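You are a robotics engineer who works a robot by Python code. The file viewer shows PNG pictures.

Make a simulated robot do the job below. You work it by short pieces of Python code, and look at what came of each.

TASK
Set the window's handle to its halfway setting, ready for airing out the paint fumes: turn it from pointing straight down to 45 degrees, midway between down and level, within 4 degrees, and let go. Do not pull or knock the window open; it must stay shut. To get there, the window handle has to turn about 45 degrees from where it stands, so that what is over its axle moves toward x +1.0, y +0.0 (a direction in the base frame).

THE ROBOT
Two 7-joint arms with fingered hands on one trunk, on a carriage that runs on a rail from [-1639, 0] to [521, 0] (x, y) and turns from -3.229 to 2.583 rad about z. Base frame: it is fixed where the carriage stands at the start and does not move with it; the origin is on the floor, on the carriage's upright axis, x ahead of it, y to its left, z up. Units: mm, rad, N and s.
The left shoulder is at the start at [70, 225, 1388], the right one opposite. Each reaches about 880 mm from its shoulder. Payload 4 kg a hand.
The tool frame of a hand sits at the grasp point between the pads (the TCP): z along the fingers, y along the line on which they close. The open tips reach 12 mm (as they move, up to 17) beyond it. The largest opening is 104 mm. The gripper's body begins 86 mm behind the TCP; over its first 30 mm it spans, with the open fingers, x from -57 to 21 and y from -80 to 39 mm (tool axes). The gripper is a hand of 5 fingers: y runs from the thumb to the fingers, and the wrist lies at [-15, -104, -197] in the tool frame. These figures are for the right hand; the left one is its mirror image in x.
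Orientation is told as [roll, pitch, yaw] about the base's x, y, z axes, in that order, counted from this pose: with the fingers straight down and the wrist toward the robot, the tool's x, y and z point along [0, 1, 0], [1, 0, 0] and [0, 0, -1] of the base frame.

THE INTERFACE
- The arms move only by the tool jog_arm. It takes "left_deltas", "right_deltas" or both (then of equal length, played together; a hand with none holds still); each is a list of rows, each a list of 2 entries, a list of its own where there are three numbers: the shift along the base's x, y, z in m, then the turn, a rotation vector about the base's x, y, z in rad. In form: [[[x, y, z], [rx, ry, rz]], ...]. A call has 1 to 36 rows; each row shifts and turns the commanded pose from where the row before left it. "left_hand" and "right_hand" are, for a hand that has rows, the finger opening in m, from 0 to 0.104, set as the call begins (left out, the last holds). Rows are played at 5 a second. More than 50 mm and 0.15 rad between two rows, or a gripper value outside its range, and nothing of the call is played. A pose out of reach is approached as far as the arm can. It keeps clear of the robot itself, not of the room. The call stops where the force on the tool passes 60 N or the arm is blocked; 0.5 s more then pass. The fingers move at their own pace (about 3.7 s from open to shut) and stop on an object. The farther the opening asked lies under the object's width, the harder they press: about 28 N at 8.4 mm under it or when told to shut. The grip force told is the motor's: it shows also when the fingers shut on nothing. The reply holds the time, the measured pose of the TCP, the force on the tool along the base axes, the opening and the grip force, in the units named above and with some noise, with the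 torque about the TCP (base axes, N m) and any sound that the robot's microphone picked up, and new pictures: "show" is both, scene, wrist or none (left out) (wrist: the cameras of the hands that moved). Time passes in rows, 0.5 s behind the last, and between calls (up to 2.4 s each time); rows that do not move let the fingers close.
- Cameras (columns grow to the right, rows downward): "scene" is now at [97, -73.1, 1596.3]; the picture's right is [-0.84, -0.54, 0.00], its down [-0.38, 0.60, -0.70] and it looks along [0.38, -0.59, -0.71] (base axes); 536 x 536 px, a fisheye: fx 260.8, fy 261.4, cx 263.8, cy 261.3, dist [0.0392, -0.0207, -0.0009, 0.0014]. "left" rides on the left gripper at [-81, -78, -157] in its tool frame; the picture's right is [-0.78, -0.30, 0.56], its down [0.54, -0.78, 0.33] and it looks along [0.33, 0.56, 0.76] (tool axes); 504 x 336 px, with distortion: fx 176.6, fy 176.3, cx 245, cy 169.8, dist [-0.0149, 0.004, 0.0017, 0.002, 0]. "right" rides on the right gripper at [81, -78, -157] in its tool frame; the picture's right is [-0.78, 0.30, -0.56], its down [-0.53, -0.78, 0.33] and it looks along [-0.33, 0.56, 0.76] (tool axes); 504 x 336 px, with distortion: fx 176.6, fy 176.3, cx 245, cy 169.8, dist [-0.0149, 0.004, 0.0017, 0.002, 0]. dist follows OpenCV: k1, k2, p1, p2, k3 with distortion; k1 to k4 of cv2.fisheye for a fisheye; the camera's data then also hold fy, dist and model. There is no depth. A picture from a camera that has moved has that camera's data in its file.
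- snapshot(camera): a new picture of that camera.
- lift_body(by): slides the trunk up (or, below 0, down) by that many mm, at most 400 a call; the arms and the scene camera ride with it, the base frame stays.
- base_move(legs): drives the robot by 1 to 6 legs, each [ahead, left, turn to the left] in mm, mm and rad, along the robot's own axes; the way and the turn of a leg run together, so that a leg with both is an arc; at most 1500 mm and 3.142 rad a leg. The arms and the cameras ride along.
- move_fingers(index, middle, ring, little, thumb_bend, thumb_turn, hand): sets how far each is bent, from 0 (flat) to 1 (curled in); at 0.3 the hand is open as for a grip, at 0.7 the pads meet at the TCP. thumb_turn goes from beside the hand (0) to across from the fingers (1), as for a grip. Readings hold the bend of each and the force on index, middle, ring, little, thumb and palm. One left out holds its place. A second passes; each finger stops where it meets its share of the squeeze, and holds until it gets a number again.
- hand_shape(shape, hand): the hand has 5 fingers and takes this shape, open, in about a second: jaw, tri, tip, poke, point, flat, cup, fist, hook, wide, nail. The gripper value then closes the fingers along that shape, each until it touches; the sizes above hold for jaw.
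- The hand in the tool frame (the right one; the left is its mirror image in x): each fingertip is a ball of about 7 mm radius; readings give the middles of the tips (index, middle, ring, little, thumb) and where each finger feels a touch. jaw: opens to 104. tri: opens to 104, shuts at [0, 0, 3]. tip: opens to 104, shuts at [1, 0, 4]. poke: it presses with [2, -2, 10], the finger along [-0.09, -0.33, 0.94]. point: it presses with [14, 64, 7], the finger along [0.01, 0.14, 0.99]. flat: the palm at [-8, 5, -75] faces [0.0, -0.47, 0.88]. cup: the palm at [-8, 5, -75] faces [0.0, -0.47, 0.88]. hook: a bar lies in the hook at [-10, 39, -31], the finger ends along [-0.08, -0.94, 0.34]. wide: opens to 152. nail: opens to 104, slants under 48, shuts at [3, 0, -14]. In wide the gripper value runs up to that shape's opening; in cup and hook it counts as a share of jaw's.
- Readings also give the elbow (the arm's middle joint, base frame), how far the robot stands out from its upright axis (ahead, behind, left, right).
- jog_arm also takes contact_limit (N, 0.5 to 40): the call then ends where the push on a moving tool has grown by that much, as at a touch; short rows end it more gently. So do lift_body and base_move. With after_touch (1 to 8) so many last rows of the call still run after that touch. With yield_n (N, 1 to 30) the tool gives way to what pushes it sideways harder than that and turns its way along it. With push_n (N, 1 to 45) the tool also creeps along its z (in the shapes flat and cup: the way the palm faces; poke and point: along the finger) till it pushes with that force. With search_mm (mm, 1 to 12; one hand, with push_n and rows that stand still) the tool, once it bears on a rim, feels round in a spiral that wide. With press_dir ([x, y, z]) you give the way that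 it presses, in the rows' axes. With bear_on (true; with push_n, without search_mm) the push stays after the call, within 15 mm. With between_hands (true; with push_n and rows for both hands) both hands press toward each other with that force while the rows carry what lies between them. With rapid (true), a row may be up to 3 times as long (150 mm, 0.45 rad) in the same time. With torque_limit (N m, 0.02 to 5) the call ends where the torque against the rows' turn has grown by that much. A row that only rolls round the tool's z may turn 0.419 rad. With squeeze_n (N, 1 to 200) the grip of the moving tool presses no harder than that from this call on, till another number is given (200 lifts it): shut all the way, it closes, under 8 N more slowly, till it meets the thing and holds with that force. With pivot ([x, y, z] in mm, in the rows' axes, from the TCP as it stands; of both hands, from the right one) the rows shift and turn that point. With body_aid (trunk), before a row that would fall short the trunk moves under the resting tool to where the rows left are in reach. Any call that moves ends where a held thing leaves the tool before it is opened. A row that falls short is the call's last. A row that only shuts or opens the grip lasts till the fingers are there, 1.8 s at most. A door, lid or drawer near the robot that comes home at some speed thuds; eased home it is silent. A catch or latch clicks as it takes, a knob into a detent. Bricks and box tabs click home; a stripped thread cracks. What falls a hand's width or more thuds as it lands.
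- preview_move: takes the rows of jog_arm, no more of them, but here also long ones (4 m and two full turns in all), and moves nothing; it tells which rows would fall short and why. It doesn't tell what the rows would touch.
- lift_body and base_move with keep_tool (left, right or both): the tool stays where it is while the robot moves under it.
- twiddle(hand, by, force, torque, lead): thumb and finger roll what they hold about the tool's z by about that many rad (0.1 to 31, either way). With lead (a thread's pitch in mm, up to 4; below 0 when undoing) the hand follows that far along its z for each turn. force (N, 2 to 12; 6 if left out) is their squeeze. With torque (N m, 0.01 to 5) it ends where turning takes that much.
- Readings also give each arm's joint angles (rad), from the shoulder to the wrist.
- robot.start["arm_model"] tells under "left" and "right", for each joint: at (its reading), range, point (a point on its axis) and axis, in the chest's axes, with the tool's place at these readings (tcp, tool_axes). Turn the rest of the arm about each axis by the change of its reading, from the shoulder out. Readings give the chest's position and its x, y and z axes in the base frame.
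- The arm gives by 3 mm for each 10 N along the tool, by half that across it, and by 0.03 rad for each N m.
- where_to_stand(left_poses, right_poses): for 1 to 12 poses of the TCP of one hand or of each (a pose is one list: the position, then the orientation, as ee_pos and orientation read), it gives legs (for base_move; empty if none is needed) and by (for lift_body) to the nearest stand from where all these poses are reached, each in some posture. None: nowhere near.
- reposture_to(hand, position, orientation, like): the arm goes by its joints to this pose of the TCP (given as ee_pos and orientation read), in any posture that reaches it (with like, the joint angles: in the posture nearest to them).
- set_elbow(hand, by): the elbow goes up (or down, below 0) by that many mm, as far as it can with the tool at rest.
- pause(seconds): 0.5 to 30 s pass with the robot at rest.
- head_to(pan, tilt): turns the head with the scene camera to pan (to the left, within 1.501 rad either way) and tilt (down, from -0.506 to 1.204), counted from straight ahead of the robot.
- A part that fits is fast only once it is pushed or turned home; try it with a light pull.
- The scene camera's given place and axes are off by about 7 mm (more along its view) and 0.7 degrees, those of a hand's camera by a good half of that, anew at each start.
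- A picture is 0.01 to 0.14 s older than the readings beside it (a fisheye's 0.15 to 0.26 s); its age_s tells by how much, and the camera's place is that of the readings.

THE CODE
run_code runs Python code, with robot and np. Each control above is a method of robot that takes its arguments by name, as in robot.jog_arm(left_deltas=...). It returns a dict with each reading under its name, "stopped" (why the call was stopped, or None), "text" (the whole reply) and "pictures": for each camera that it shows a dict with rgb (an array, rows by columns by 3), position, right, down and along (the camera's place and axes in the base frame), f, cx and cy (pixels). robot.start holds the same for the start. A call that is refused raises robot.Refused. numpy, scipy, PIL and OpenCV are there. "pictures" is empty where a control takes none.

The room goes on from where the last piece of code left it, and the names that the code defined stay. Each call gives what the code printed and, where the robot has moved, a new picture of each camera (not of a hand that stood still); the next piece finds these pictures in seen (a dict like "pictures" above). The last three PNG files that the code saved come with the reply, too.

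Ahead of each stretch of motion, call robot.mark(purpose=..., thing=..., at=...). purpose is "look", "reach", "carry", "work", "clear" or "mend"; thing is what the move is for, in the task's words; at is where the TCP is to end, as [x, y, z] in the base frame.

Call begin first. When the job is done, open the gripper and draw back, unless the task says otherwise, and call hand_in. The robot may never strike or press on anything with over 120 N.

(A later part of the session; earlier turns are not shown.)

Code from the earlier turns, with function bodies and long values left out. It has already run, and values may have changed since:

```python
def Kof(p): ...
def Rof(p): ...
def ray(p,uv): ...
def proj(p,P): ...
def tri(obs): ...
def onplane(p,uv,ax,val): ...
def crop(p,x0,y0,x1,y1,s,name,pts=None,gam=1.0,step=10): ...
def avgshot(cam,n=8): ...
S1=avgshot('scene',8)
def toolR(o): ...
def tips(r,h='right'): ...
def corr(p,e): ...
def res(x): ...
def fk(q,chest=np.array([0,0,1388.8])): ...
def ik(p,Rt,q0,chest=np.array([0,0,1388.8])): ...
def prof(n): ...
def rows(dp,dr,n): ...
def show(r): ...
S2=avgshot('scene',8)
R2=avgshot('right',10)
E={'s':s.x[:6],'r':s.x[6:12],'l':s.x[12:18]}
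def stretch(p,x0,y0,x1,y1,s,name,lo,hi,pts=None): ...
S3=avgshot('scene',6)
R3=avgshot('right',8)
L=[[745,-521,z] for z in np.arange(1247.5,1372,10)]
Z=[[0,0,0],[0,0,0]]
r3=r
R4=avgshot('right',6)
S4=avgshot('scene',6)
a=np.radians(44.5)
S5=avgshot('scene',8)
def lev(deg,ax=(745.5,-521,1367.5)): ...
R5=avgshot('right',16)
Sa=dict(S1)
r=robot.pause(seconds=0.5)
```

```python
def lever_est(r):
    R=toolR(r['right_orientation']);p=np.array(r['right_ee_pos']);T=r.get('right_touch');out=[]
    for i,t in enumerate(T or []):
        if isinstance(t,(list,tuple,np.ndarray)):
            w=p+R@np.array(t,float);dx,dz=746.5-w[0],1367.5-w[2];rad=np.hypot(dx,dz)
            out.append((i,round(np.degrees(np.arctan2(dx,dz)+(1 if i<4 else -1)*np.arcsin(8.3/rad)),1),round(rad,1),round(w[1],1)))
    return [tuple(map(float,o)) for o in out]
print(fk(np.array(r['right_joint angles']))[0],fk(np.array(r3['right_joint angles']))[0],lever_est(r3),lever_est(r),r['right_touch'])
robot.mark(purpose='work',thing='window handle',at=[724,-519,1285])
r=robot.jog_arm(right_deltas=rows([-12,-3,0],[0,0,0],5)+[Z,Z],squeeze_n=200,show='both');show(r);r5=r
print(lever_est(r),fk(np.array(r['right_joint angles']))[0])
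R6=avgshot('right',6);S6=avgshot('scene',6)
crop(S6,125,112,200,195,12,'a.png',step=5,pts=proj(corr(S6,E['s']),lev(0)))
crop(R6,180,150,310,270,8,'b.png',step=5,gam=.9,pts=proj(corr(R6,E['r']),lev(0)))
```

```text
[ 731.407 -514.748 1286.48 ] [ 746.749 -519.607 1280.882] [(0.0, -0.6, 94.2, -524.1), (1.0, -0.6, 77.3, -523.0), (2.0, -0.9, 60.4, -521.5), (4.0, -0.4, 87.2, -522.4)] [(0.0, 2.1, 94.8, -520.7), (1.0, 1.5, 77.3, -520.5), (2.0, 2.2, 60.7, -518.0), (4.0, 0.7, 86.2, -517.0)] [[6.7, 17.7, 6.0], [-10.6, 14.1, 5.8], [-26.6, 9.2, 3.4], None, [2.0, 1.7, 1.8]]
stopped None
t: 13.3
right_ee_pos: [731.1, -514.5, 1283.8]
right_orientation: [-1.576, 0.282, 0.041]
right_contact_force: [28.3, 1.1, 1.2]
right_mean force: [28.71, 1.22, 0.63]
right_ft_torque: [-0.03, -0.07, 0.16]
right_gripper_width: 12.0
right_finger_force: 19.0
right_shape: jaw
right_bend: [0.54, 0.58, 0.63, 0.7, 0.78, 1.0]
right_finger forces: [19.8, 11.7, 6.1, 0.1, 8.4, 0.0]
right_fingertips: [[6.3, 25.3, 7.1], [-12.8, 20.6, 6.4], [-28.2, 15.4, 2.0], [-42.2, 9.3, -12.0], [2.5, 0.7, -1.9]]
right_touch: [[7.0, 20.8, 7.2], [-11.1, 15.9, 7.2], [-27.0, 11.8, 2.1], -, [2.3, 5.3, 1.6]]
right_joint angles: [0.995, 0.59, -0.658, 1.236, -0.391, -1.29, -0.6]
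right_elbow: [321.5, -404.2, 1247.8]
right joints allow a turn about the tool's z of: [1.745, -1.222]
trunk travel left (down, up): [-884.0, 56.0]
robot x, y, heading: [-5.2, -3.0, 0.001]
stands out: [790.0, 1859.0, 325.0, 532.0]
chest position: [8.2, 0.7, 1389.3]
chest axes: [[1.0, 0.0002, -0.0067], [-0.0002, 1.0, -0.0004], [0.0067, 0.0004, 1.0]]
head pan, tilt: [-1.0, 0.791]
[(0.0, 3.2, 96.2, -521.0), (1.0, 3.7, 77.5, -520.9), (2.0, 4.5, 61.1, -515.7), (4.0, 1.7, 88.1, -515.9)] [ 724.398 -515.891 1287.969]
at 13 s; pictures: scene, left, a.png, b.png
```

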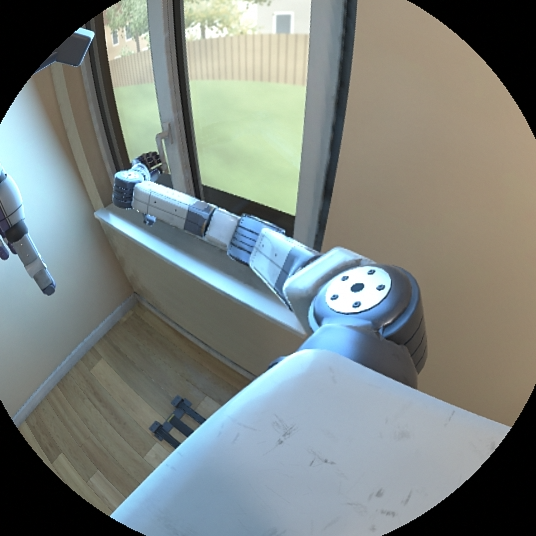

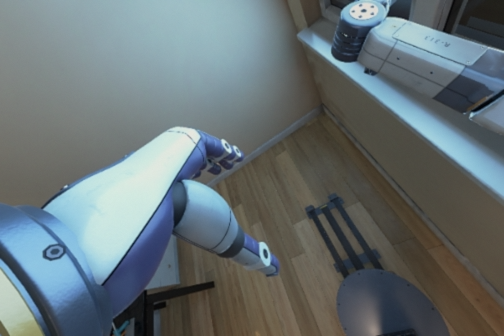

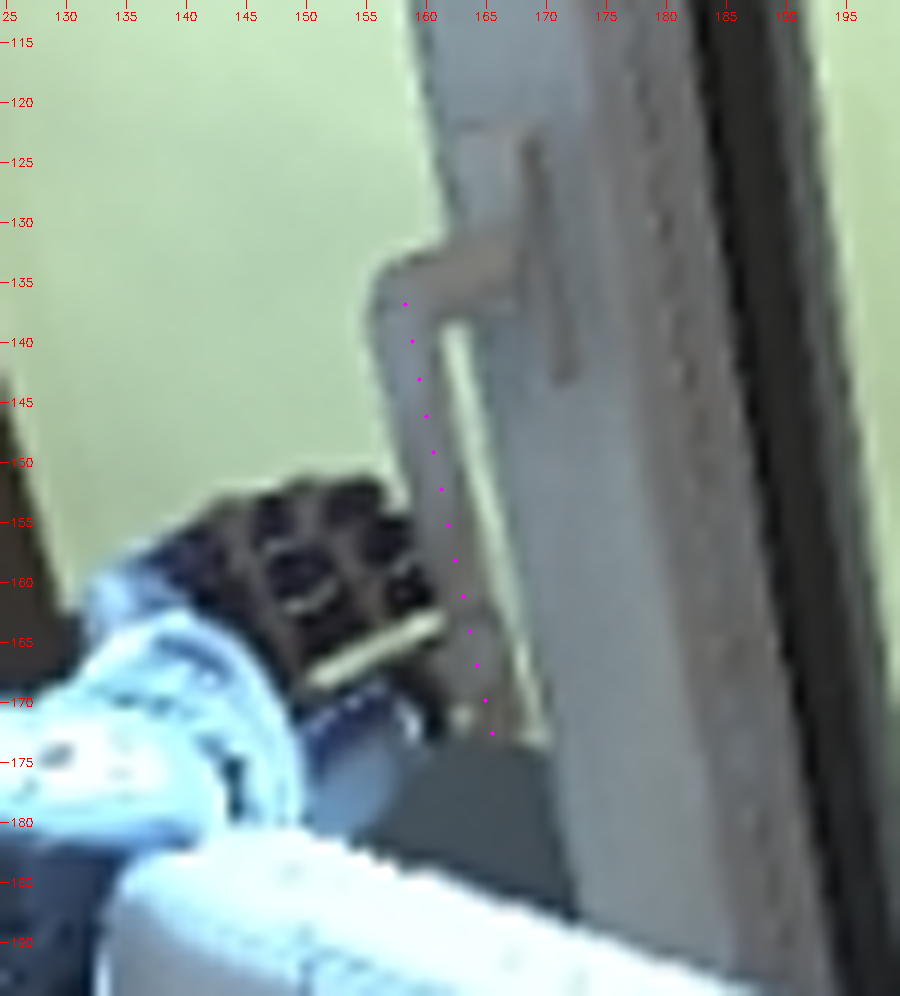

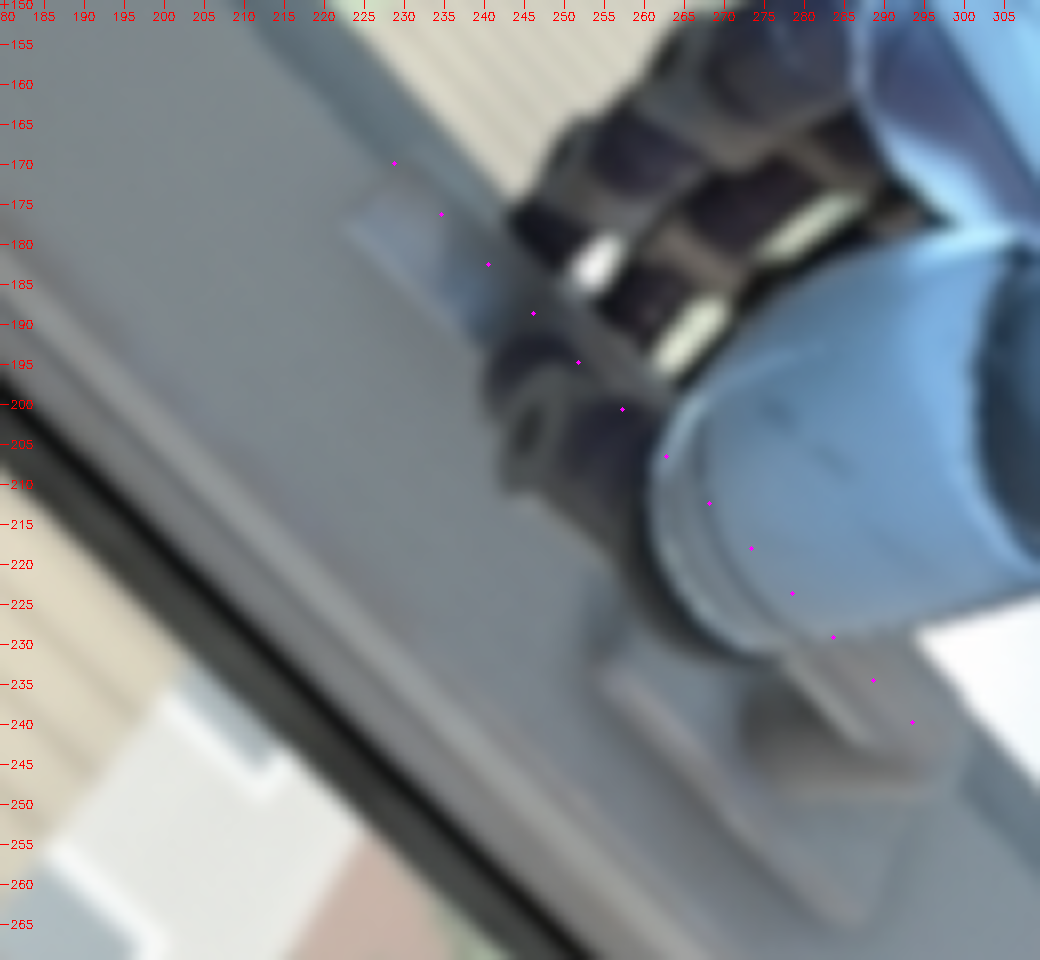

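```python
robot.mark(purpose='work',thing='window handle',at=[716,-520,1286])
r=robot.jog_arm(right_deltas=rows([-10,-4,1],[0,0,0],5)+[Z,Z],show='both');show(r);r6=r
print(lever_est(r),fk(np.array(r['right_joint angles']))[0])
R7=avgshot('right',6);S7=avgshot('scene',6)
an=np.mean([e[1] for e in lever_est(r)])
crop(S7,125,112,200,195,12,'a.png',step=5,pts=proj(corr(S7,E['s']),lev(an)))
crop(R7,180,150,310,270,8,'b.png',step=5,gam=.9,pts=proj(corr(R7,E['r']),lev(an)))
```

```text
stopped None
t: 15.0
right_ee_pos: [725.4, -515.9, 1284.5]
right_orientation: [-1.577, 0.281, 0.051]
right_contact_force: [33.3, 3.9, -0.1]
right_mean force: [33.76, 3.82, -0.22]
right_ft_torque: [-0.05, -0.04, 0.22]
right_gripper_width: 12.2
right_finger_force: 20.3
right_shape: jaw
right_bend: [0.53, 0.56, 0.6, 0.7, 0.78, 1.0]
right_finger forces: [22.0, 13.5, 5.7, 0.1, 8.3, 0.1]
right_fingertips: [[5.3, 27.1, 7.8], [-12.1, 22.9, 7.7], [-27.7, 19.6, 1.2], [-42.2, 9.3, -12.0], [1.9, 1.5, -2.8]]
right_touch: [[7.2, 21.8, 7.3], [-11.3, 18.9, 7.2], [-26.3, 15.7, 2.6], -, [-0.2, 5.8, 2.2]]
right_joint angles: [0.972, 0.614, -0.648, 1.29, -0.377, -1.304, -0.609]
right_elbow: [312.9, -413.0, 1241.0]
right joints allow a turn about the tool's z of: [1.745, -1.222]
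trunk travel left (down, up): [-884.0, 56.0]
robot x, y, heading: [-5.3, -3.0, 0.001]
stands out: [784.0, 1859.0, 326.0, 532.0]
chest position: [10.3, 1.5, 1389.6]
chest axes: [[1.0, 0.0002, -0.0079], [-0.0002, 1.0, -0.0008], [0.0079, 0.0008, 1.0]]
head pan, tilt: [-1.0, 0.791]
[(0.0, 6.0, 95.9, -522.3), (1.0, 5.8, 77.3, -521.9), (2.0, 6.4, 62.1, -517.2), (4.0, 4.8, 85.8, -517.8)] [ 716.297 -516.326 1289.428]
at 15 s; pictures: scene, right, a.png, b.png
```

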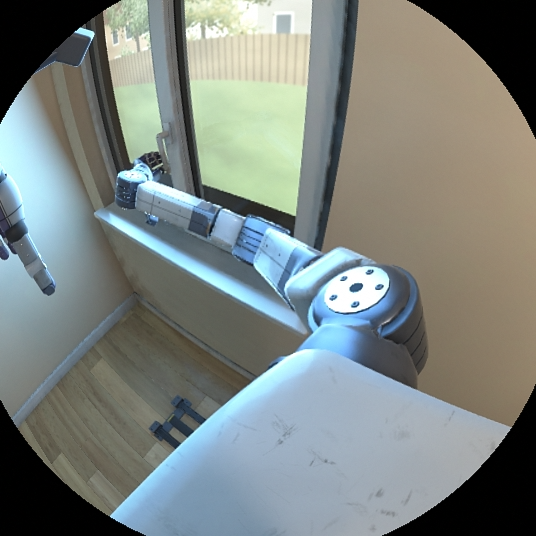

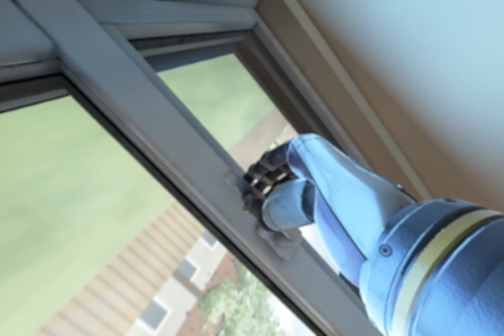

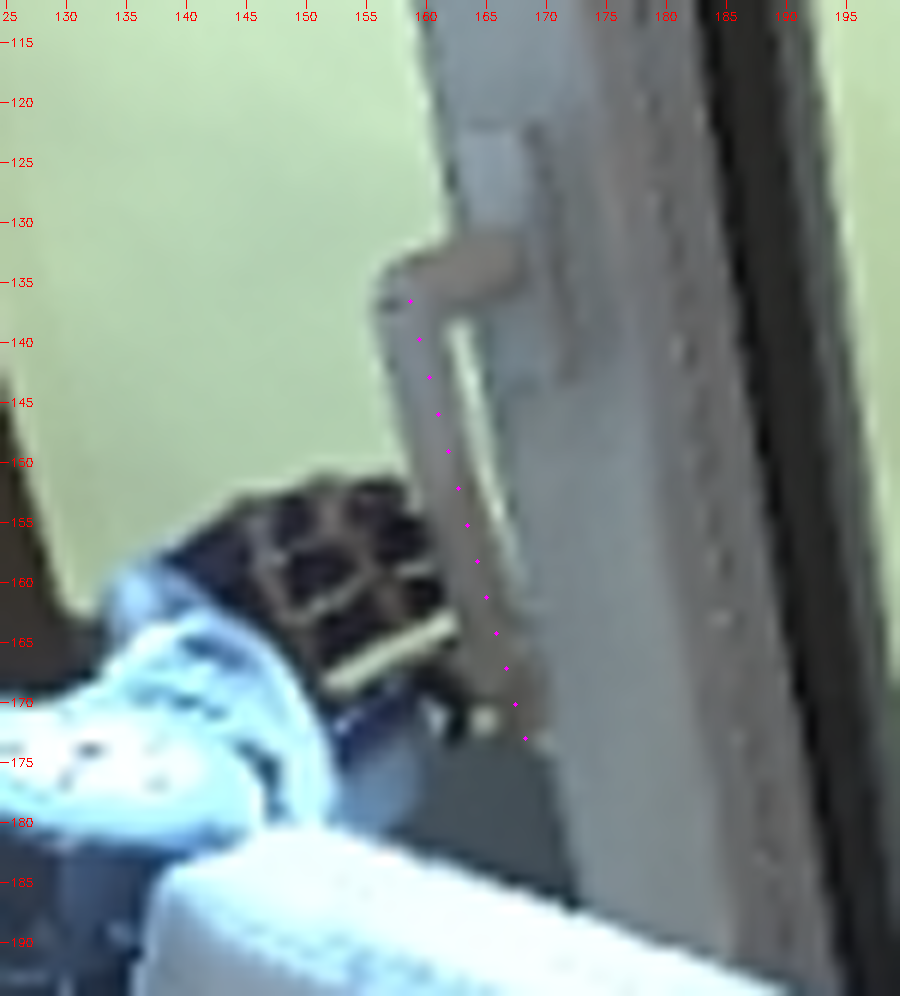

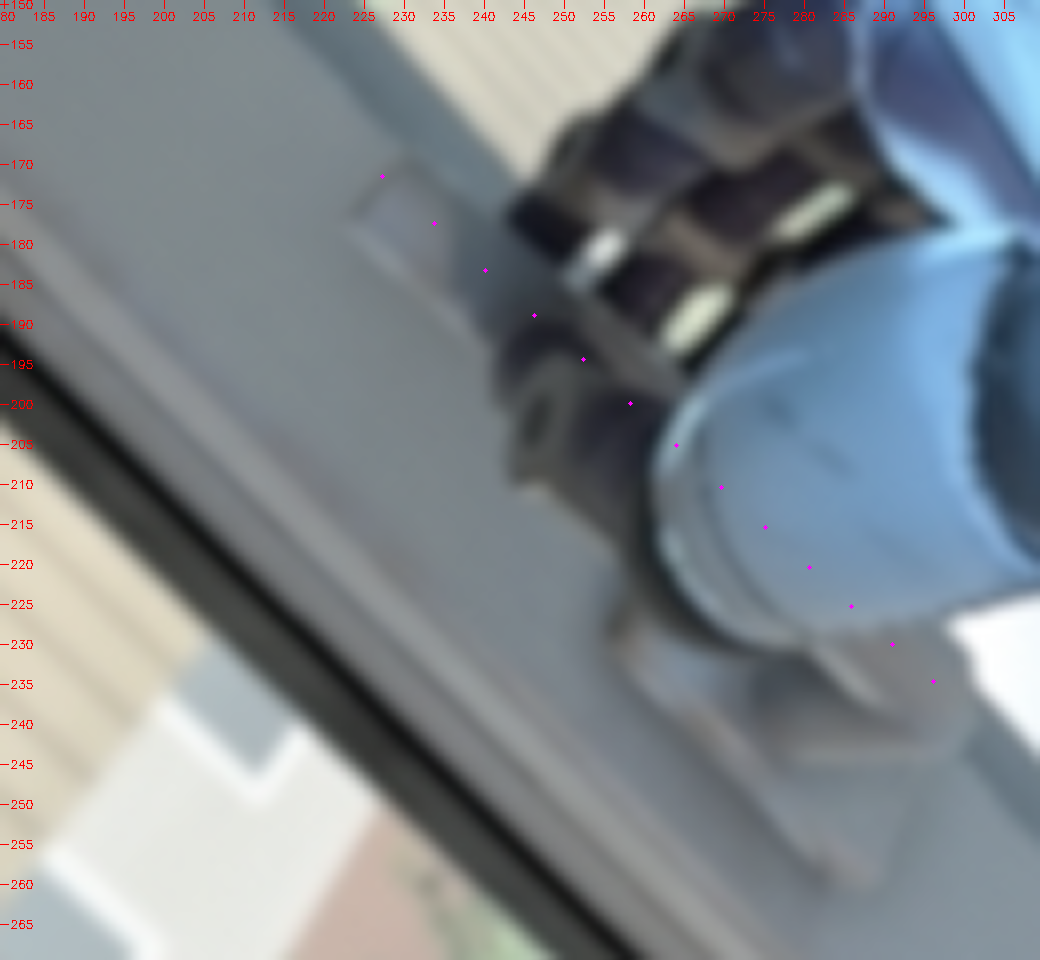

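```python
robot.mark(purpose='work',thing='window handle',at=[702,-519,1293])
r=robot.jog_arm(right_deltas=rows([-17,0,7],[0,0.12,0],8)+[Z,Z],contact_limit=15,show='both');show(r);r7=r
print(lever_est(r),fk(np.array(r['right_joint angles']))[0])
R8=avgshot('right',6);S8=avgshot('scene',6)
an=np.mean([e[1] for e in lever_est(r)])
crop(S8,125,112,200,195,12,'a.png',step=5,pts=proj(corr(S8,E['s']),lev(an)))
crop(R8,180,150,310,270,8,'b.png',step=5,gam=.9,pts=proj(corr(R8,E['r']),lev(an)))
```

```text
stopped None
t: 17.2
right_ee_pos: [708.7, -515.8, 1287.9]
right_orientation: [-1.565, 0.403, 0.047]
right_contact_force: [34.6, 4.2, -3.4]
right_mean force: [34.16, 3.91, -3.68]
right_ft_torque: [-0.05, -0.01, 0.3]
right_gripper_width: 12.1
right_finger_force: 19.8
right_shape: jaw
right_bend: [0.53, 0.55, 0.59, 0.7, 0.79, 1.0]
right_finger forces: [19.7, 14.6, 5.4, 0.0, 6.8, 0.0]
right_fingertips: [[5.3, 27.1, 7.8], [-11.7, 23.3, 8.5], [-27.6, 22.6, 0.8], [-42.2, 9.3, -12.0], [1.8, 3.2, -3.0]]
right_touch: [[7.4, 21.8, 7.0], [-11.7, 19.8, 6.9], [-26.5, 17.3, 2.8], -, [-0.1, 5.6, 1.6]]
right_joint angles: [0.977, 0.639, -0.637, 1.351, -0.29, -1.398, -0.747]
right_elbow: [310.7, -420.9, 1244.3]
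right joints allow a turn about the tool's z of: [2.094, -1.396]
trunk travel left (down, up): [-884.0, 56.0]
robot x, y, heading: [-5.3, -3.0, 0.001]
stands out: [771.0, 1859.0, 325.0, 533.0]
chest position: [11.9, 0.8, 1388.9]
chest axes: [[1.0, 0.0002, -0.0085], [-0.0002, 1.0, -0.0005], [0.0085, 0.0005, 1.0]]
head pan, tilt: [-1.0, 0.791]
[(0.0, 17.0, 97.2, -521.9), (1.0, 17.0, 78.0, -521.7), (2.0, 18.0, 63.1, -517.5), (4.0, 16.3, 88.0, -517.2)] [ 699.053 -517.206 1294.657]
at 17 s; pictures: scene, right, a.png, b.png
```

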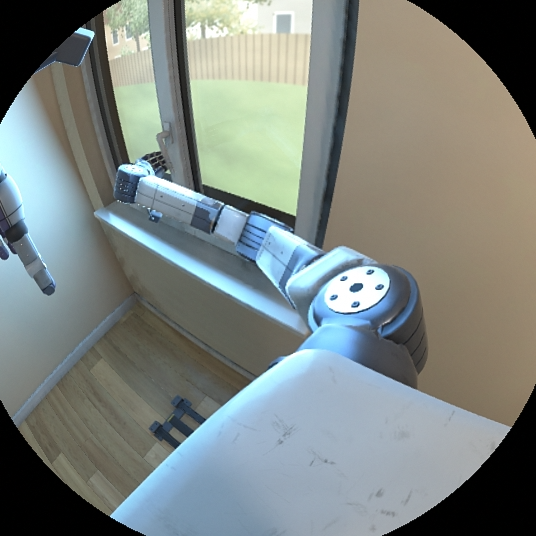

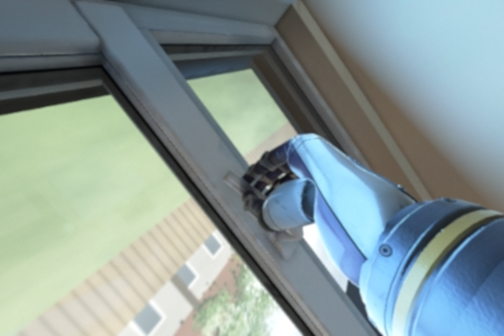

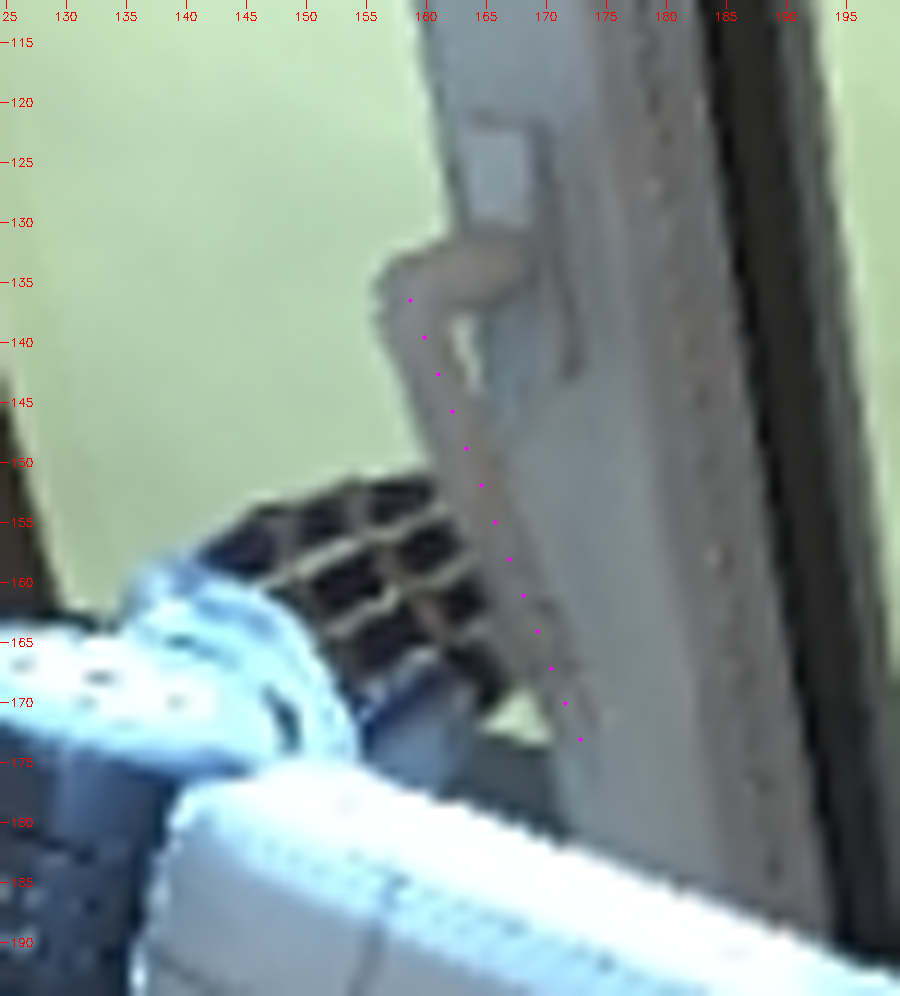

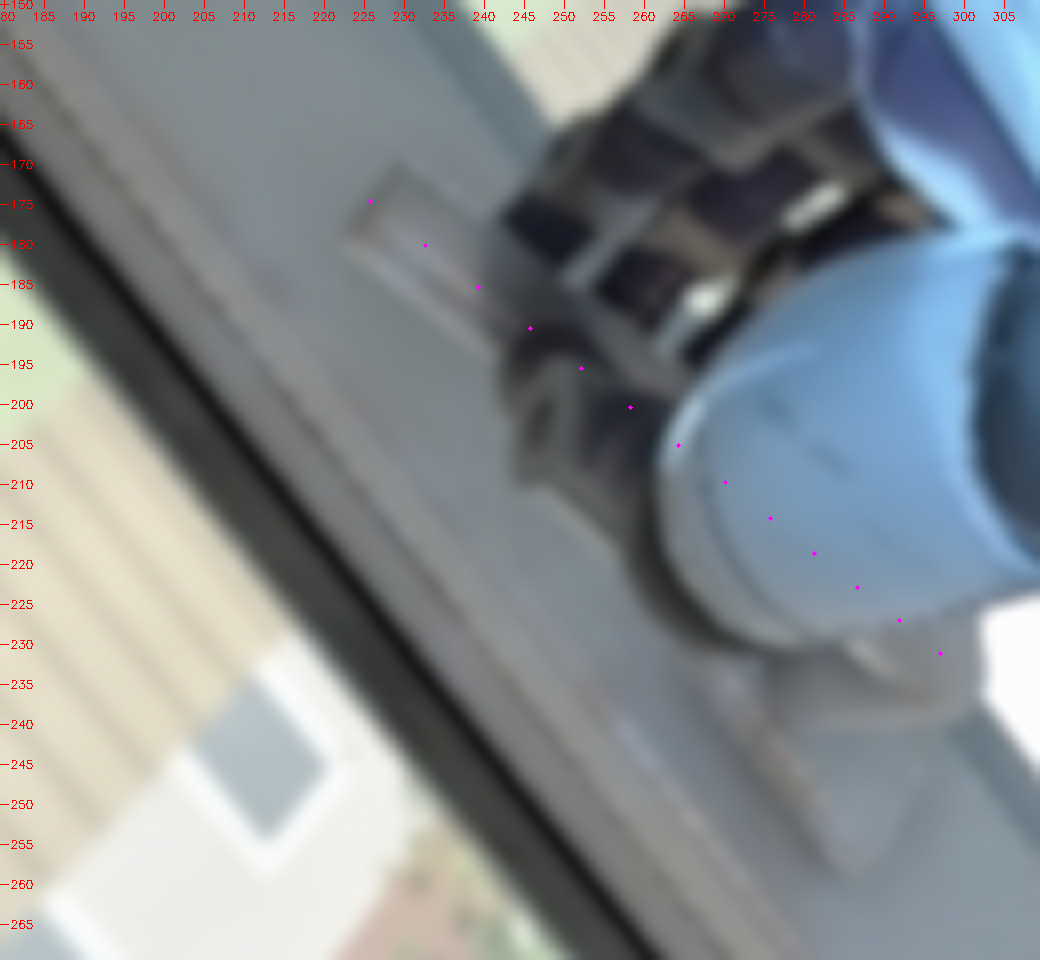

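```python
def step(dp,dr,n,**k):
    r=robot.jog_arm(right_deltas=rows(dp,dr,n)+[Z,Z],show='both',**k);show(r)
    e=lever_est(r);print(e,fk(np.array(r['right_joint angles']))[0])
    Rp=avgshot('right',6);Sp=avgshot('scene',6)
    an=np.mean([x[1] for x in e]) if e else 45
    crop(Sp,125,112,200,195,12,'a.png',step=5,pts=proj(corr(Sp,E['s']),lev(an)))
    crop(Rp,180,150,320,270,8,'b.png',step=5,gam=.9,pts=proj(corr(Rp,E['r']),lev(an)))
    return r,Rp,Sp
robot.mark(purpose='work',thing='window handle',at=[688,-517,1302])
r8,R9,S9=step([-18,0,18],[0,0.23,0],10,contact_limit=18)
```

```text
stopped None
t: 19.8
right_ee_pos: [691.4, -517.7, 1300.0]
right_orientation: [-1.556, 0.641, 0.059]
right_contact_force: [30.9, 6.0, -13.3]
right_mean force: [31.02, 5.38, -13.53]
right_ft_torque: [0.09, 0.0, 0.29]
right_gripper_width: 12.2
right_finger_force: 19.6
right_shape: jaw
right_bend: [0.53, 0.55, 0.58, 0.7, 0.8, 1.0]
right_finger forces: [20.3, 14.6, 5.3, 0.0, 7.4, 0.1]
right_fingertips: [[7.2, 25.9, 6.3], [-10.9, 24.3, 7.2], [-27.6, 22.6, 0.8], [-42.2, 9.3, -12.0], [1.8, 3.2, -3.0]]
right_touch: [[6.6, 22.2, 6.7], [-11.1, 20.3, 7.5], [-26.0, 18.4, 3.6], -, [0.7, 6.2, 1.5]]
right_joint angles: [1.03, 0.654, -0.641, 1.381, -0.154, -1.55, -0.993]
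right_elbow: [317.2, -421.0, 1262.7]
right joints allow a turn about the tool's z of: [2.618, -1.222]
trunk travel left (down, up): [-884.0, 56.0]
robot x, y, heading: [-5.3, -3.0, 0.001]
stands out: [755.0, 1859.0, 324.0, 533.0]
chest position: [11.7, 0.5, 1388.8]
chest axes: [[1.0, 0.0002, -0.0093], [-0.0002, 1.0, 0.0002], [0.0093, -0.0002, 1.0]]
head pan, tilt: [-1.0, 0.791]
[(0.0, 30.4, 95.4, -523.5), (1.0, 30.3, 77.7, -524.0), (2.0, 30.7, 62.8, -519.9), (4.0, 29.7, 87.8, -518.9)] [ 680.584 -516.044 1306.444]
at 20 s; pictures: scene, right, a.png, b.png
```

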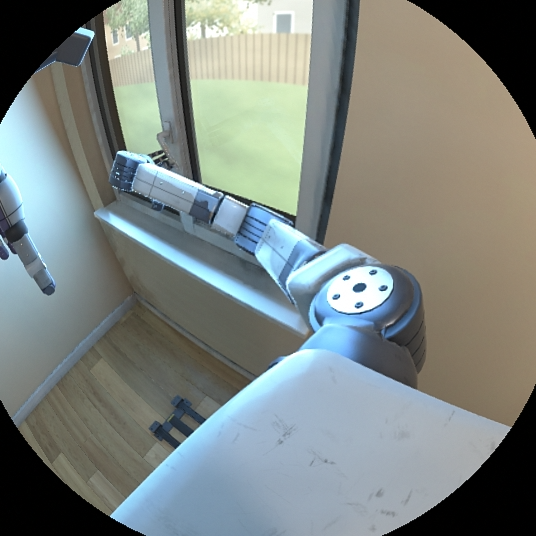

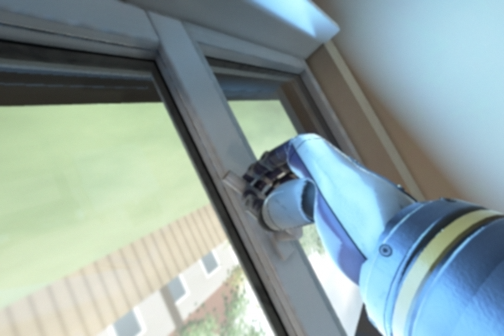

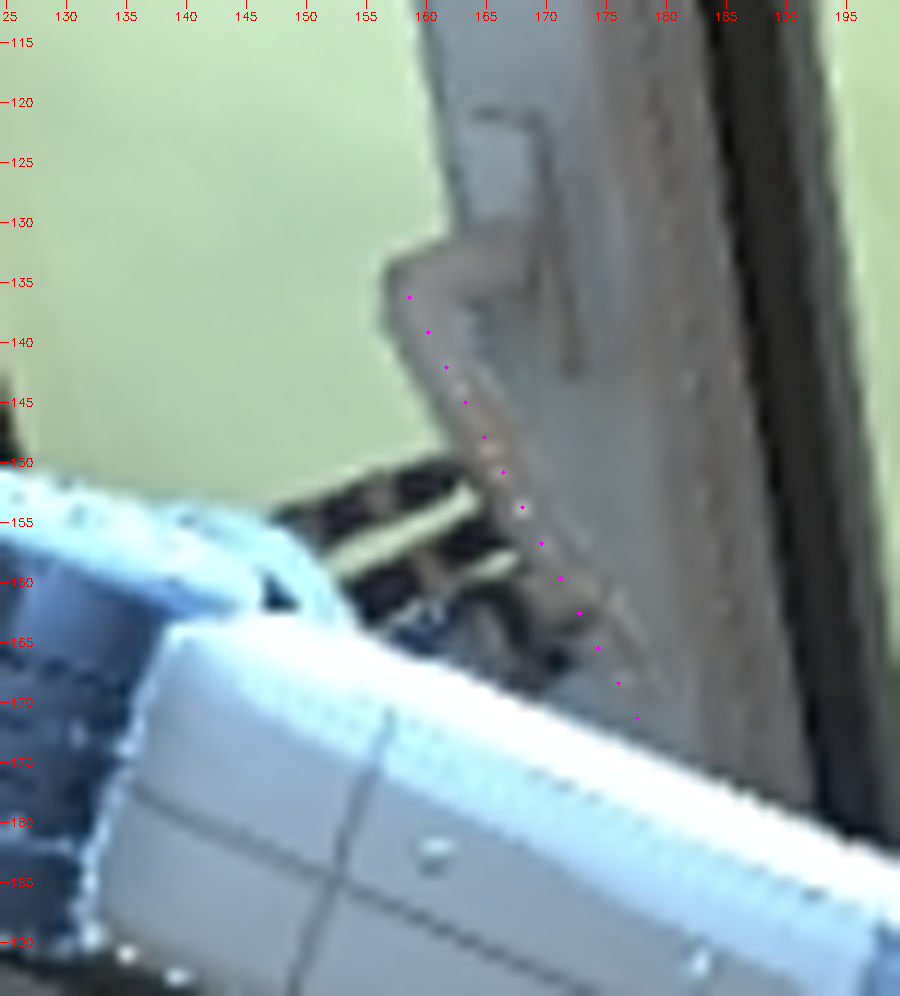

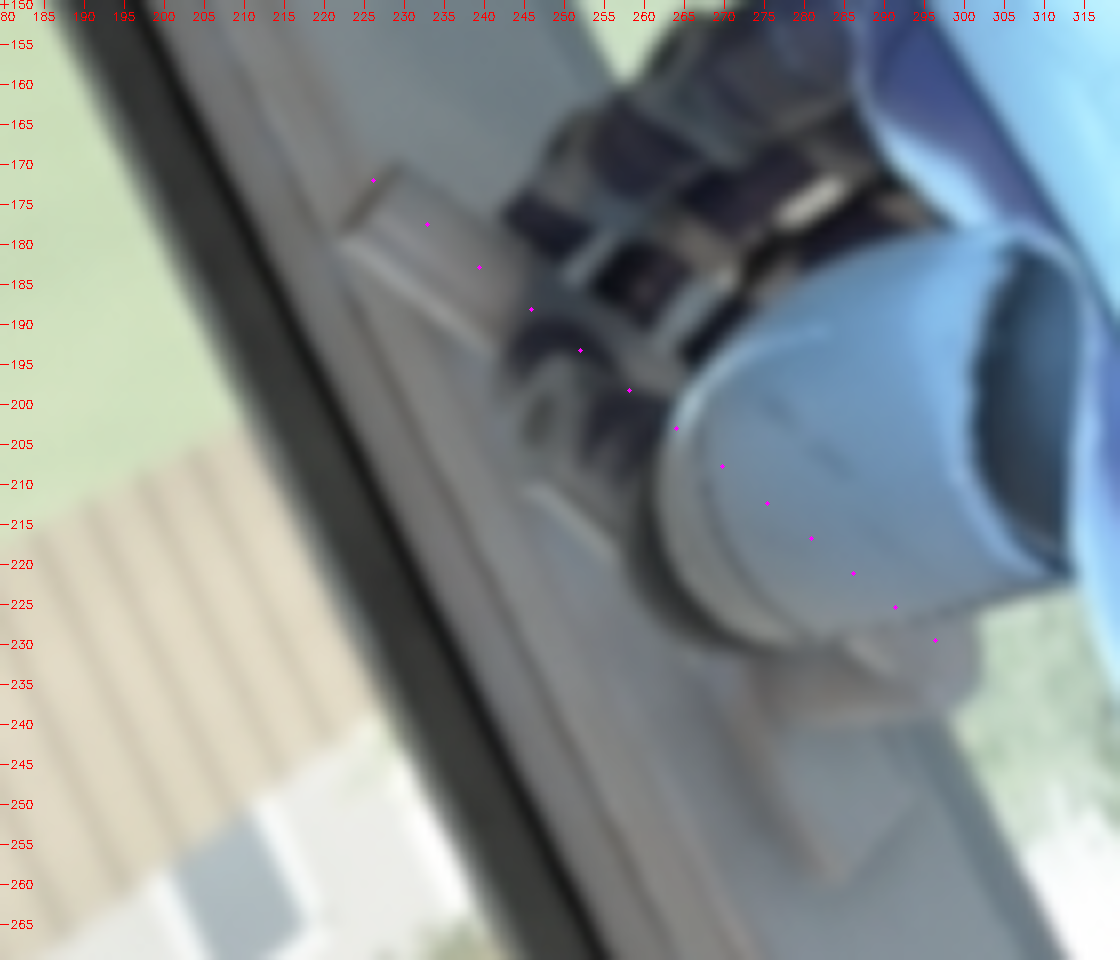

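```python
robot.mark(purpose='work',thing='window handle',at=[678,-518,1314])
r9,R10,S10=step([-13,1,18.5],[0,0.21,0],10,contact_limit=18)
```

```text
stopped None
t: 22.8
right_ee_pos: [675.6, -517.7, 1315.3]
right_orientation: [-1.536, 0.859, 0.07]
right_contact_force: [24.5, 6.2, -23.3]
right_mean force: [25.54, 6.41, -22.62]
right_ft_torque: [0.19, 0.13, 0.28]
right_gripper_width: 12.6
right_finger_force: 21.7
right_shape: jaw
right_bend: [0.53, 0.54, 0.58, 0.7, 0.79, 1.0]
right_finger forces: [20.6, 15.7, 4.1, 0.0, 7.2, 0.0]
right_fingertips: [[6.7, 25.7, 6.3], [-11.2, 25.4, 8.2], [-28.0, 22.0, 0.4], [-42.2, 9.3, -12.0], [1.9, 3.4, -4.5]]
right_touch: [[7.0, 22.3, 6.7], [-10.8, 20.5, 7.0], [-26.6, 19.1, 3.2], -, [1.8, 7.2, 0.3]]
right_joint angles: [1.107, 0.648, -0.654, 1.358, -0.065, -1.698, -1.196]
right_elbow: [325.1, -421.9, 1278.9]
right joints allow a turn about the tool's z of: [2.967, -1.222]
trunk travel left (down, up): [-884.0, 56.0]
robot x, y, heading: [-5.3, -3.0, 0.001]
stands out: [741.0, 1859.0, 323.0, 534.0]
chest position: [12.6, -0.5, 1387.7]
chest axes: [[1.0, 0.0002, -0.0092], [-0.0002, 1.0, 0.0009], [0.0092, -0.0009, 1.0]]
head pan, tilt: [-1.0, 0.791]
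[(0.0, 44.7, 96.0, -523.5), (1.0, 45.0, 78.1, -523.6), (2.0, 45.4, 62.4, -519.5), (4.0, 43.6, 89.6, -517.7)] [ 665.641 -515.977 1323.118]
at 23 s; pictures: scene, right, a.png, b.png
```

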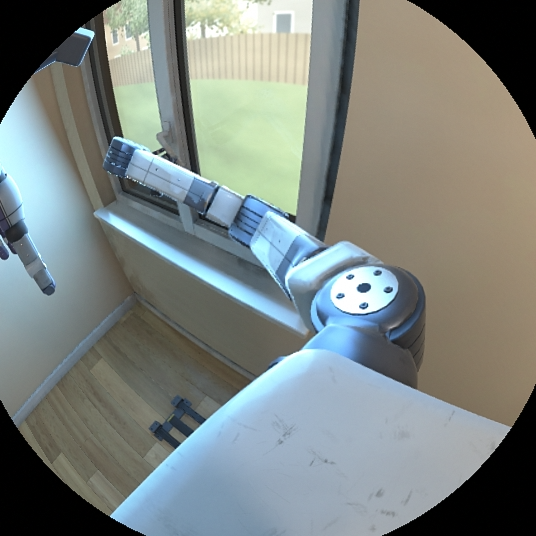

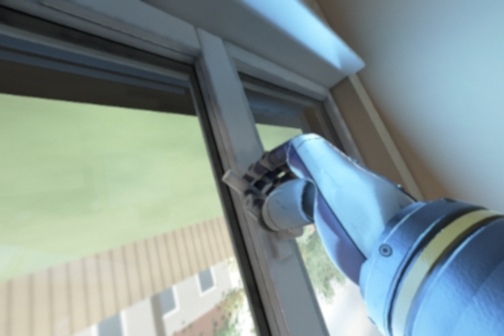

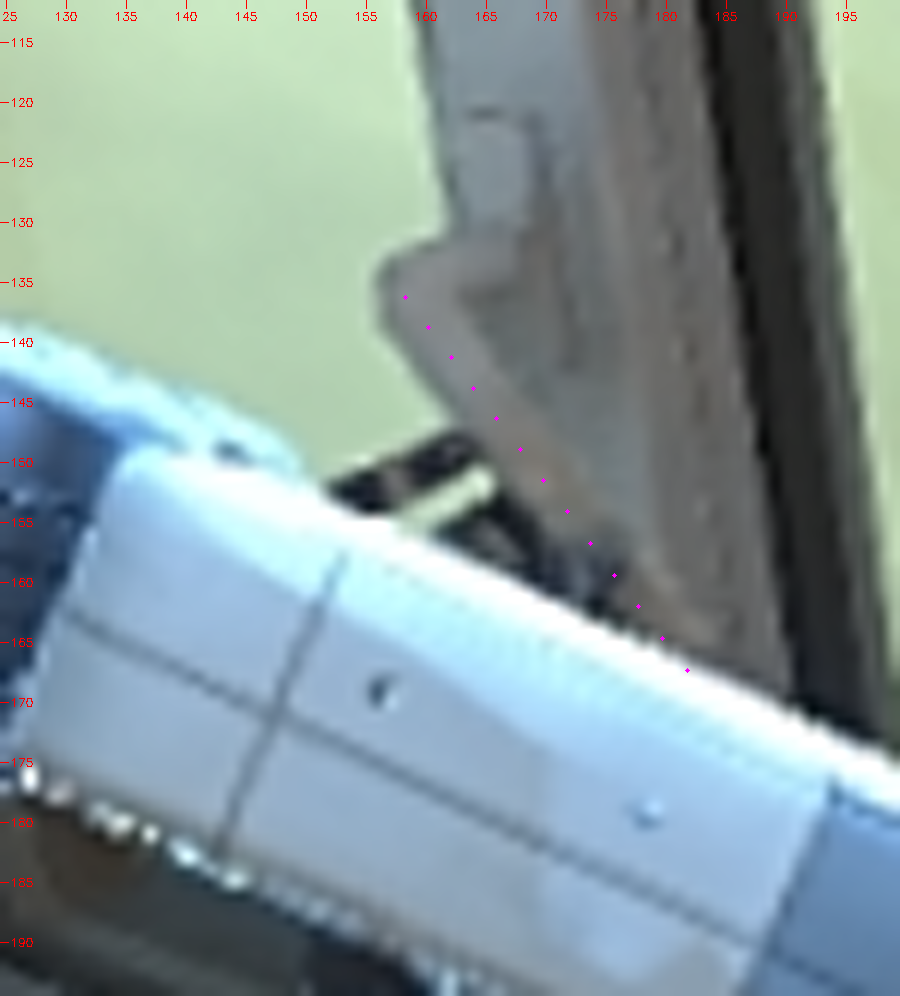

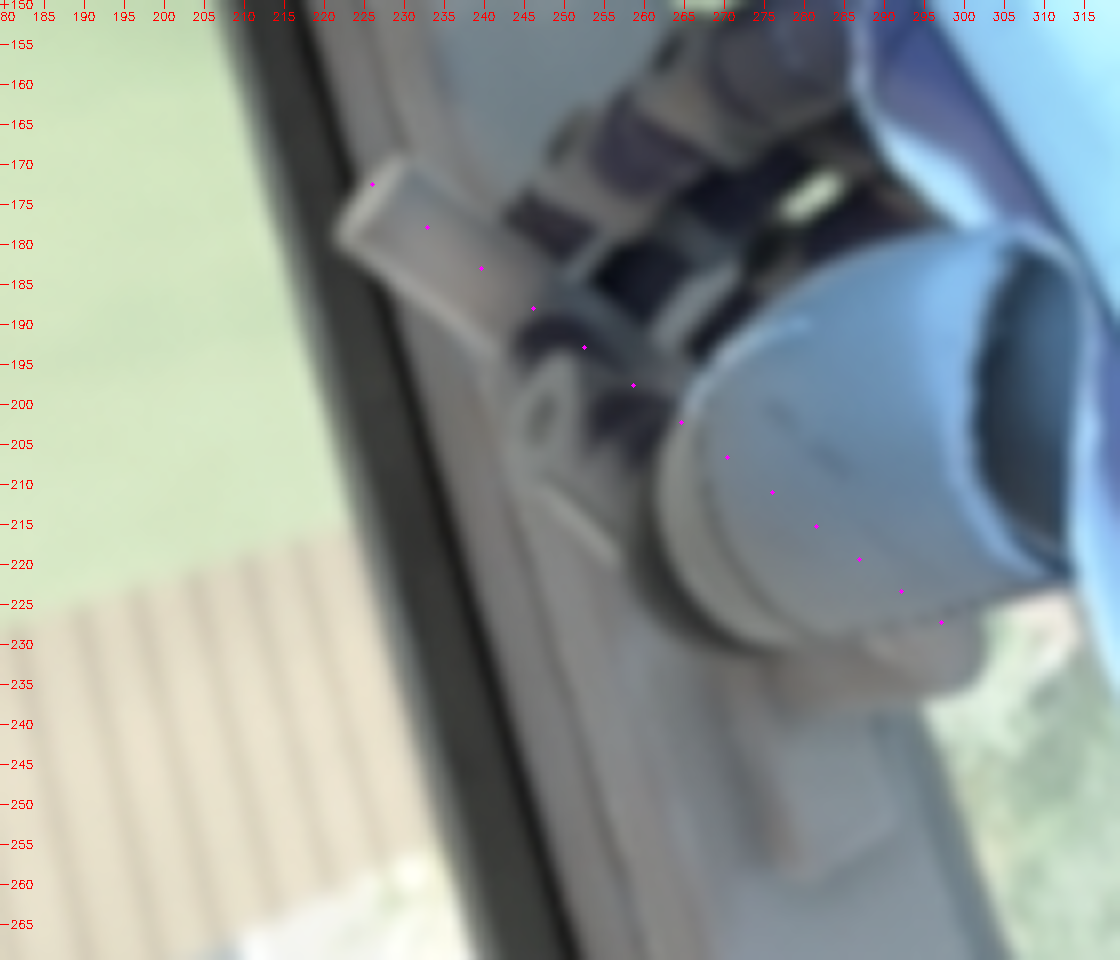

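```python
def ang(p,uvA,uvT,y=-521):
    A,T=onplane(p,uvA,1,y),onplane(p,uvT,1,y);d=T-A;return round(np.degrees(np.arctan2(-d[0],-d[2])),1),round(np.linalg.norm(d),1),A,T
for p in(corr(R10,E['r']),R10):
    print('lever',ang(p,(296.5,229.5),(225.7,174.3)),'edge',ang(p,(250.5,265),(218.5,155),-602))
print('start',ang(corr(R4,E['r']),(299,234),(223,186)))
```

```text
lever (np.float64(44.0), np.float64(118.7), array([ 742.5, -521. , 1369.5]), array([ 660.1, -521. , 1284.1])) edge (np.float64(0.1), np.float64(178.9), array([ 714.3, -602. , 1404.4]), array([ 714. , -602. , 1225.5]))
lever (np.float64(43.9), np.float64(119.5), array([ 749.1, -521. , 1367.2]), array([ 666.2, -521. , 1281.2])) edge (np.float64(0.1), np.float64(179.7), array([ 720.2, -602. , 1402.2]), array([ 720. , -602. , 1222.5]))
start (np.float64(-0.4), np.float64(117.5), array([ 745. , -521. , 1367.3]), array([ 745.8, -521. , 1249.8]))
at 23 s; pictures: none, as the robot has not moved
```

```python
robot.mark(purpose='clear',thing='window handle',at=[681,-522,1309])
r10,R11,S11=step([23,3,-22],[0,-0.04,0],9,right_hand=0.06)
```

```text
stopped None
t: 28.3
right_ee_pos: [680.9, -518.9, 1311.7]
right_orientation: [-1.553, 0.802, 0.032]
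right_contact_force: [0.6, 0.3, -0.8]
right_mean force: [0.08, 0.36, 0.12]
right_ft_torque: [0.02, 0.01, 0.0]
right_gripper_width: 61.0
right_finger_force: 0.0
right_shape: jaw
right_bend: [0.47, 0.46, 0.47, 0.47, 0.46, 0.99]
right_finger forces: [0.1, 0.0, 0.1, 0.0, 0.0, 0.1]
right_fingertips: [[6.5, 36.9, 3.8], [-11.3, 37.3, 4.1], [-27.9, 37.5, 0.0], [-43.5, 38.6, -12.3], [0.1, -37.5, 3.1]]
right_joint angles: [1.107, 0.616, -0.661, 1.285, -0.117, -1.635, -1.136]
right_elbow: [329.3, -413.5, 1273.3]
right joints allow a turn about the tool's z of: [2.618, -1.047]
trunk travel left (down, up): [-884.0, 56.0]
robot x, y, heading: [-5.3, -3.0, 0.001]
stands out: [751.0, 1859.0, 323.0, 534.0]
chest position: [-0.1, -1.1, 1388.6]
chest axes: [[1.0, -0.0001, -0.0006], [0.0001, 1.0, 0.0008], [0.0006, -0.0008, 1.0]]
head pan, tilt: [-1.0, 0.791]
[] [ 679.796 -518.604 1313.151]
at 28 s; pictures: scene, right, left, a.png, b.png
```

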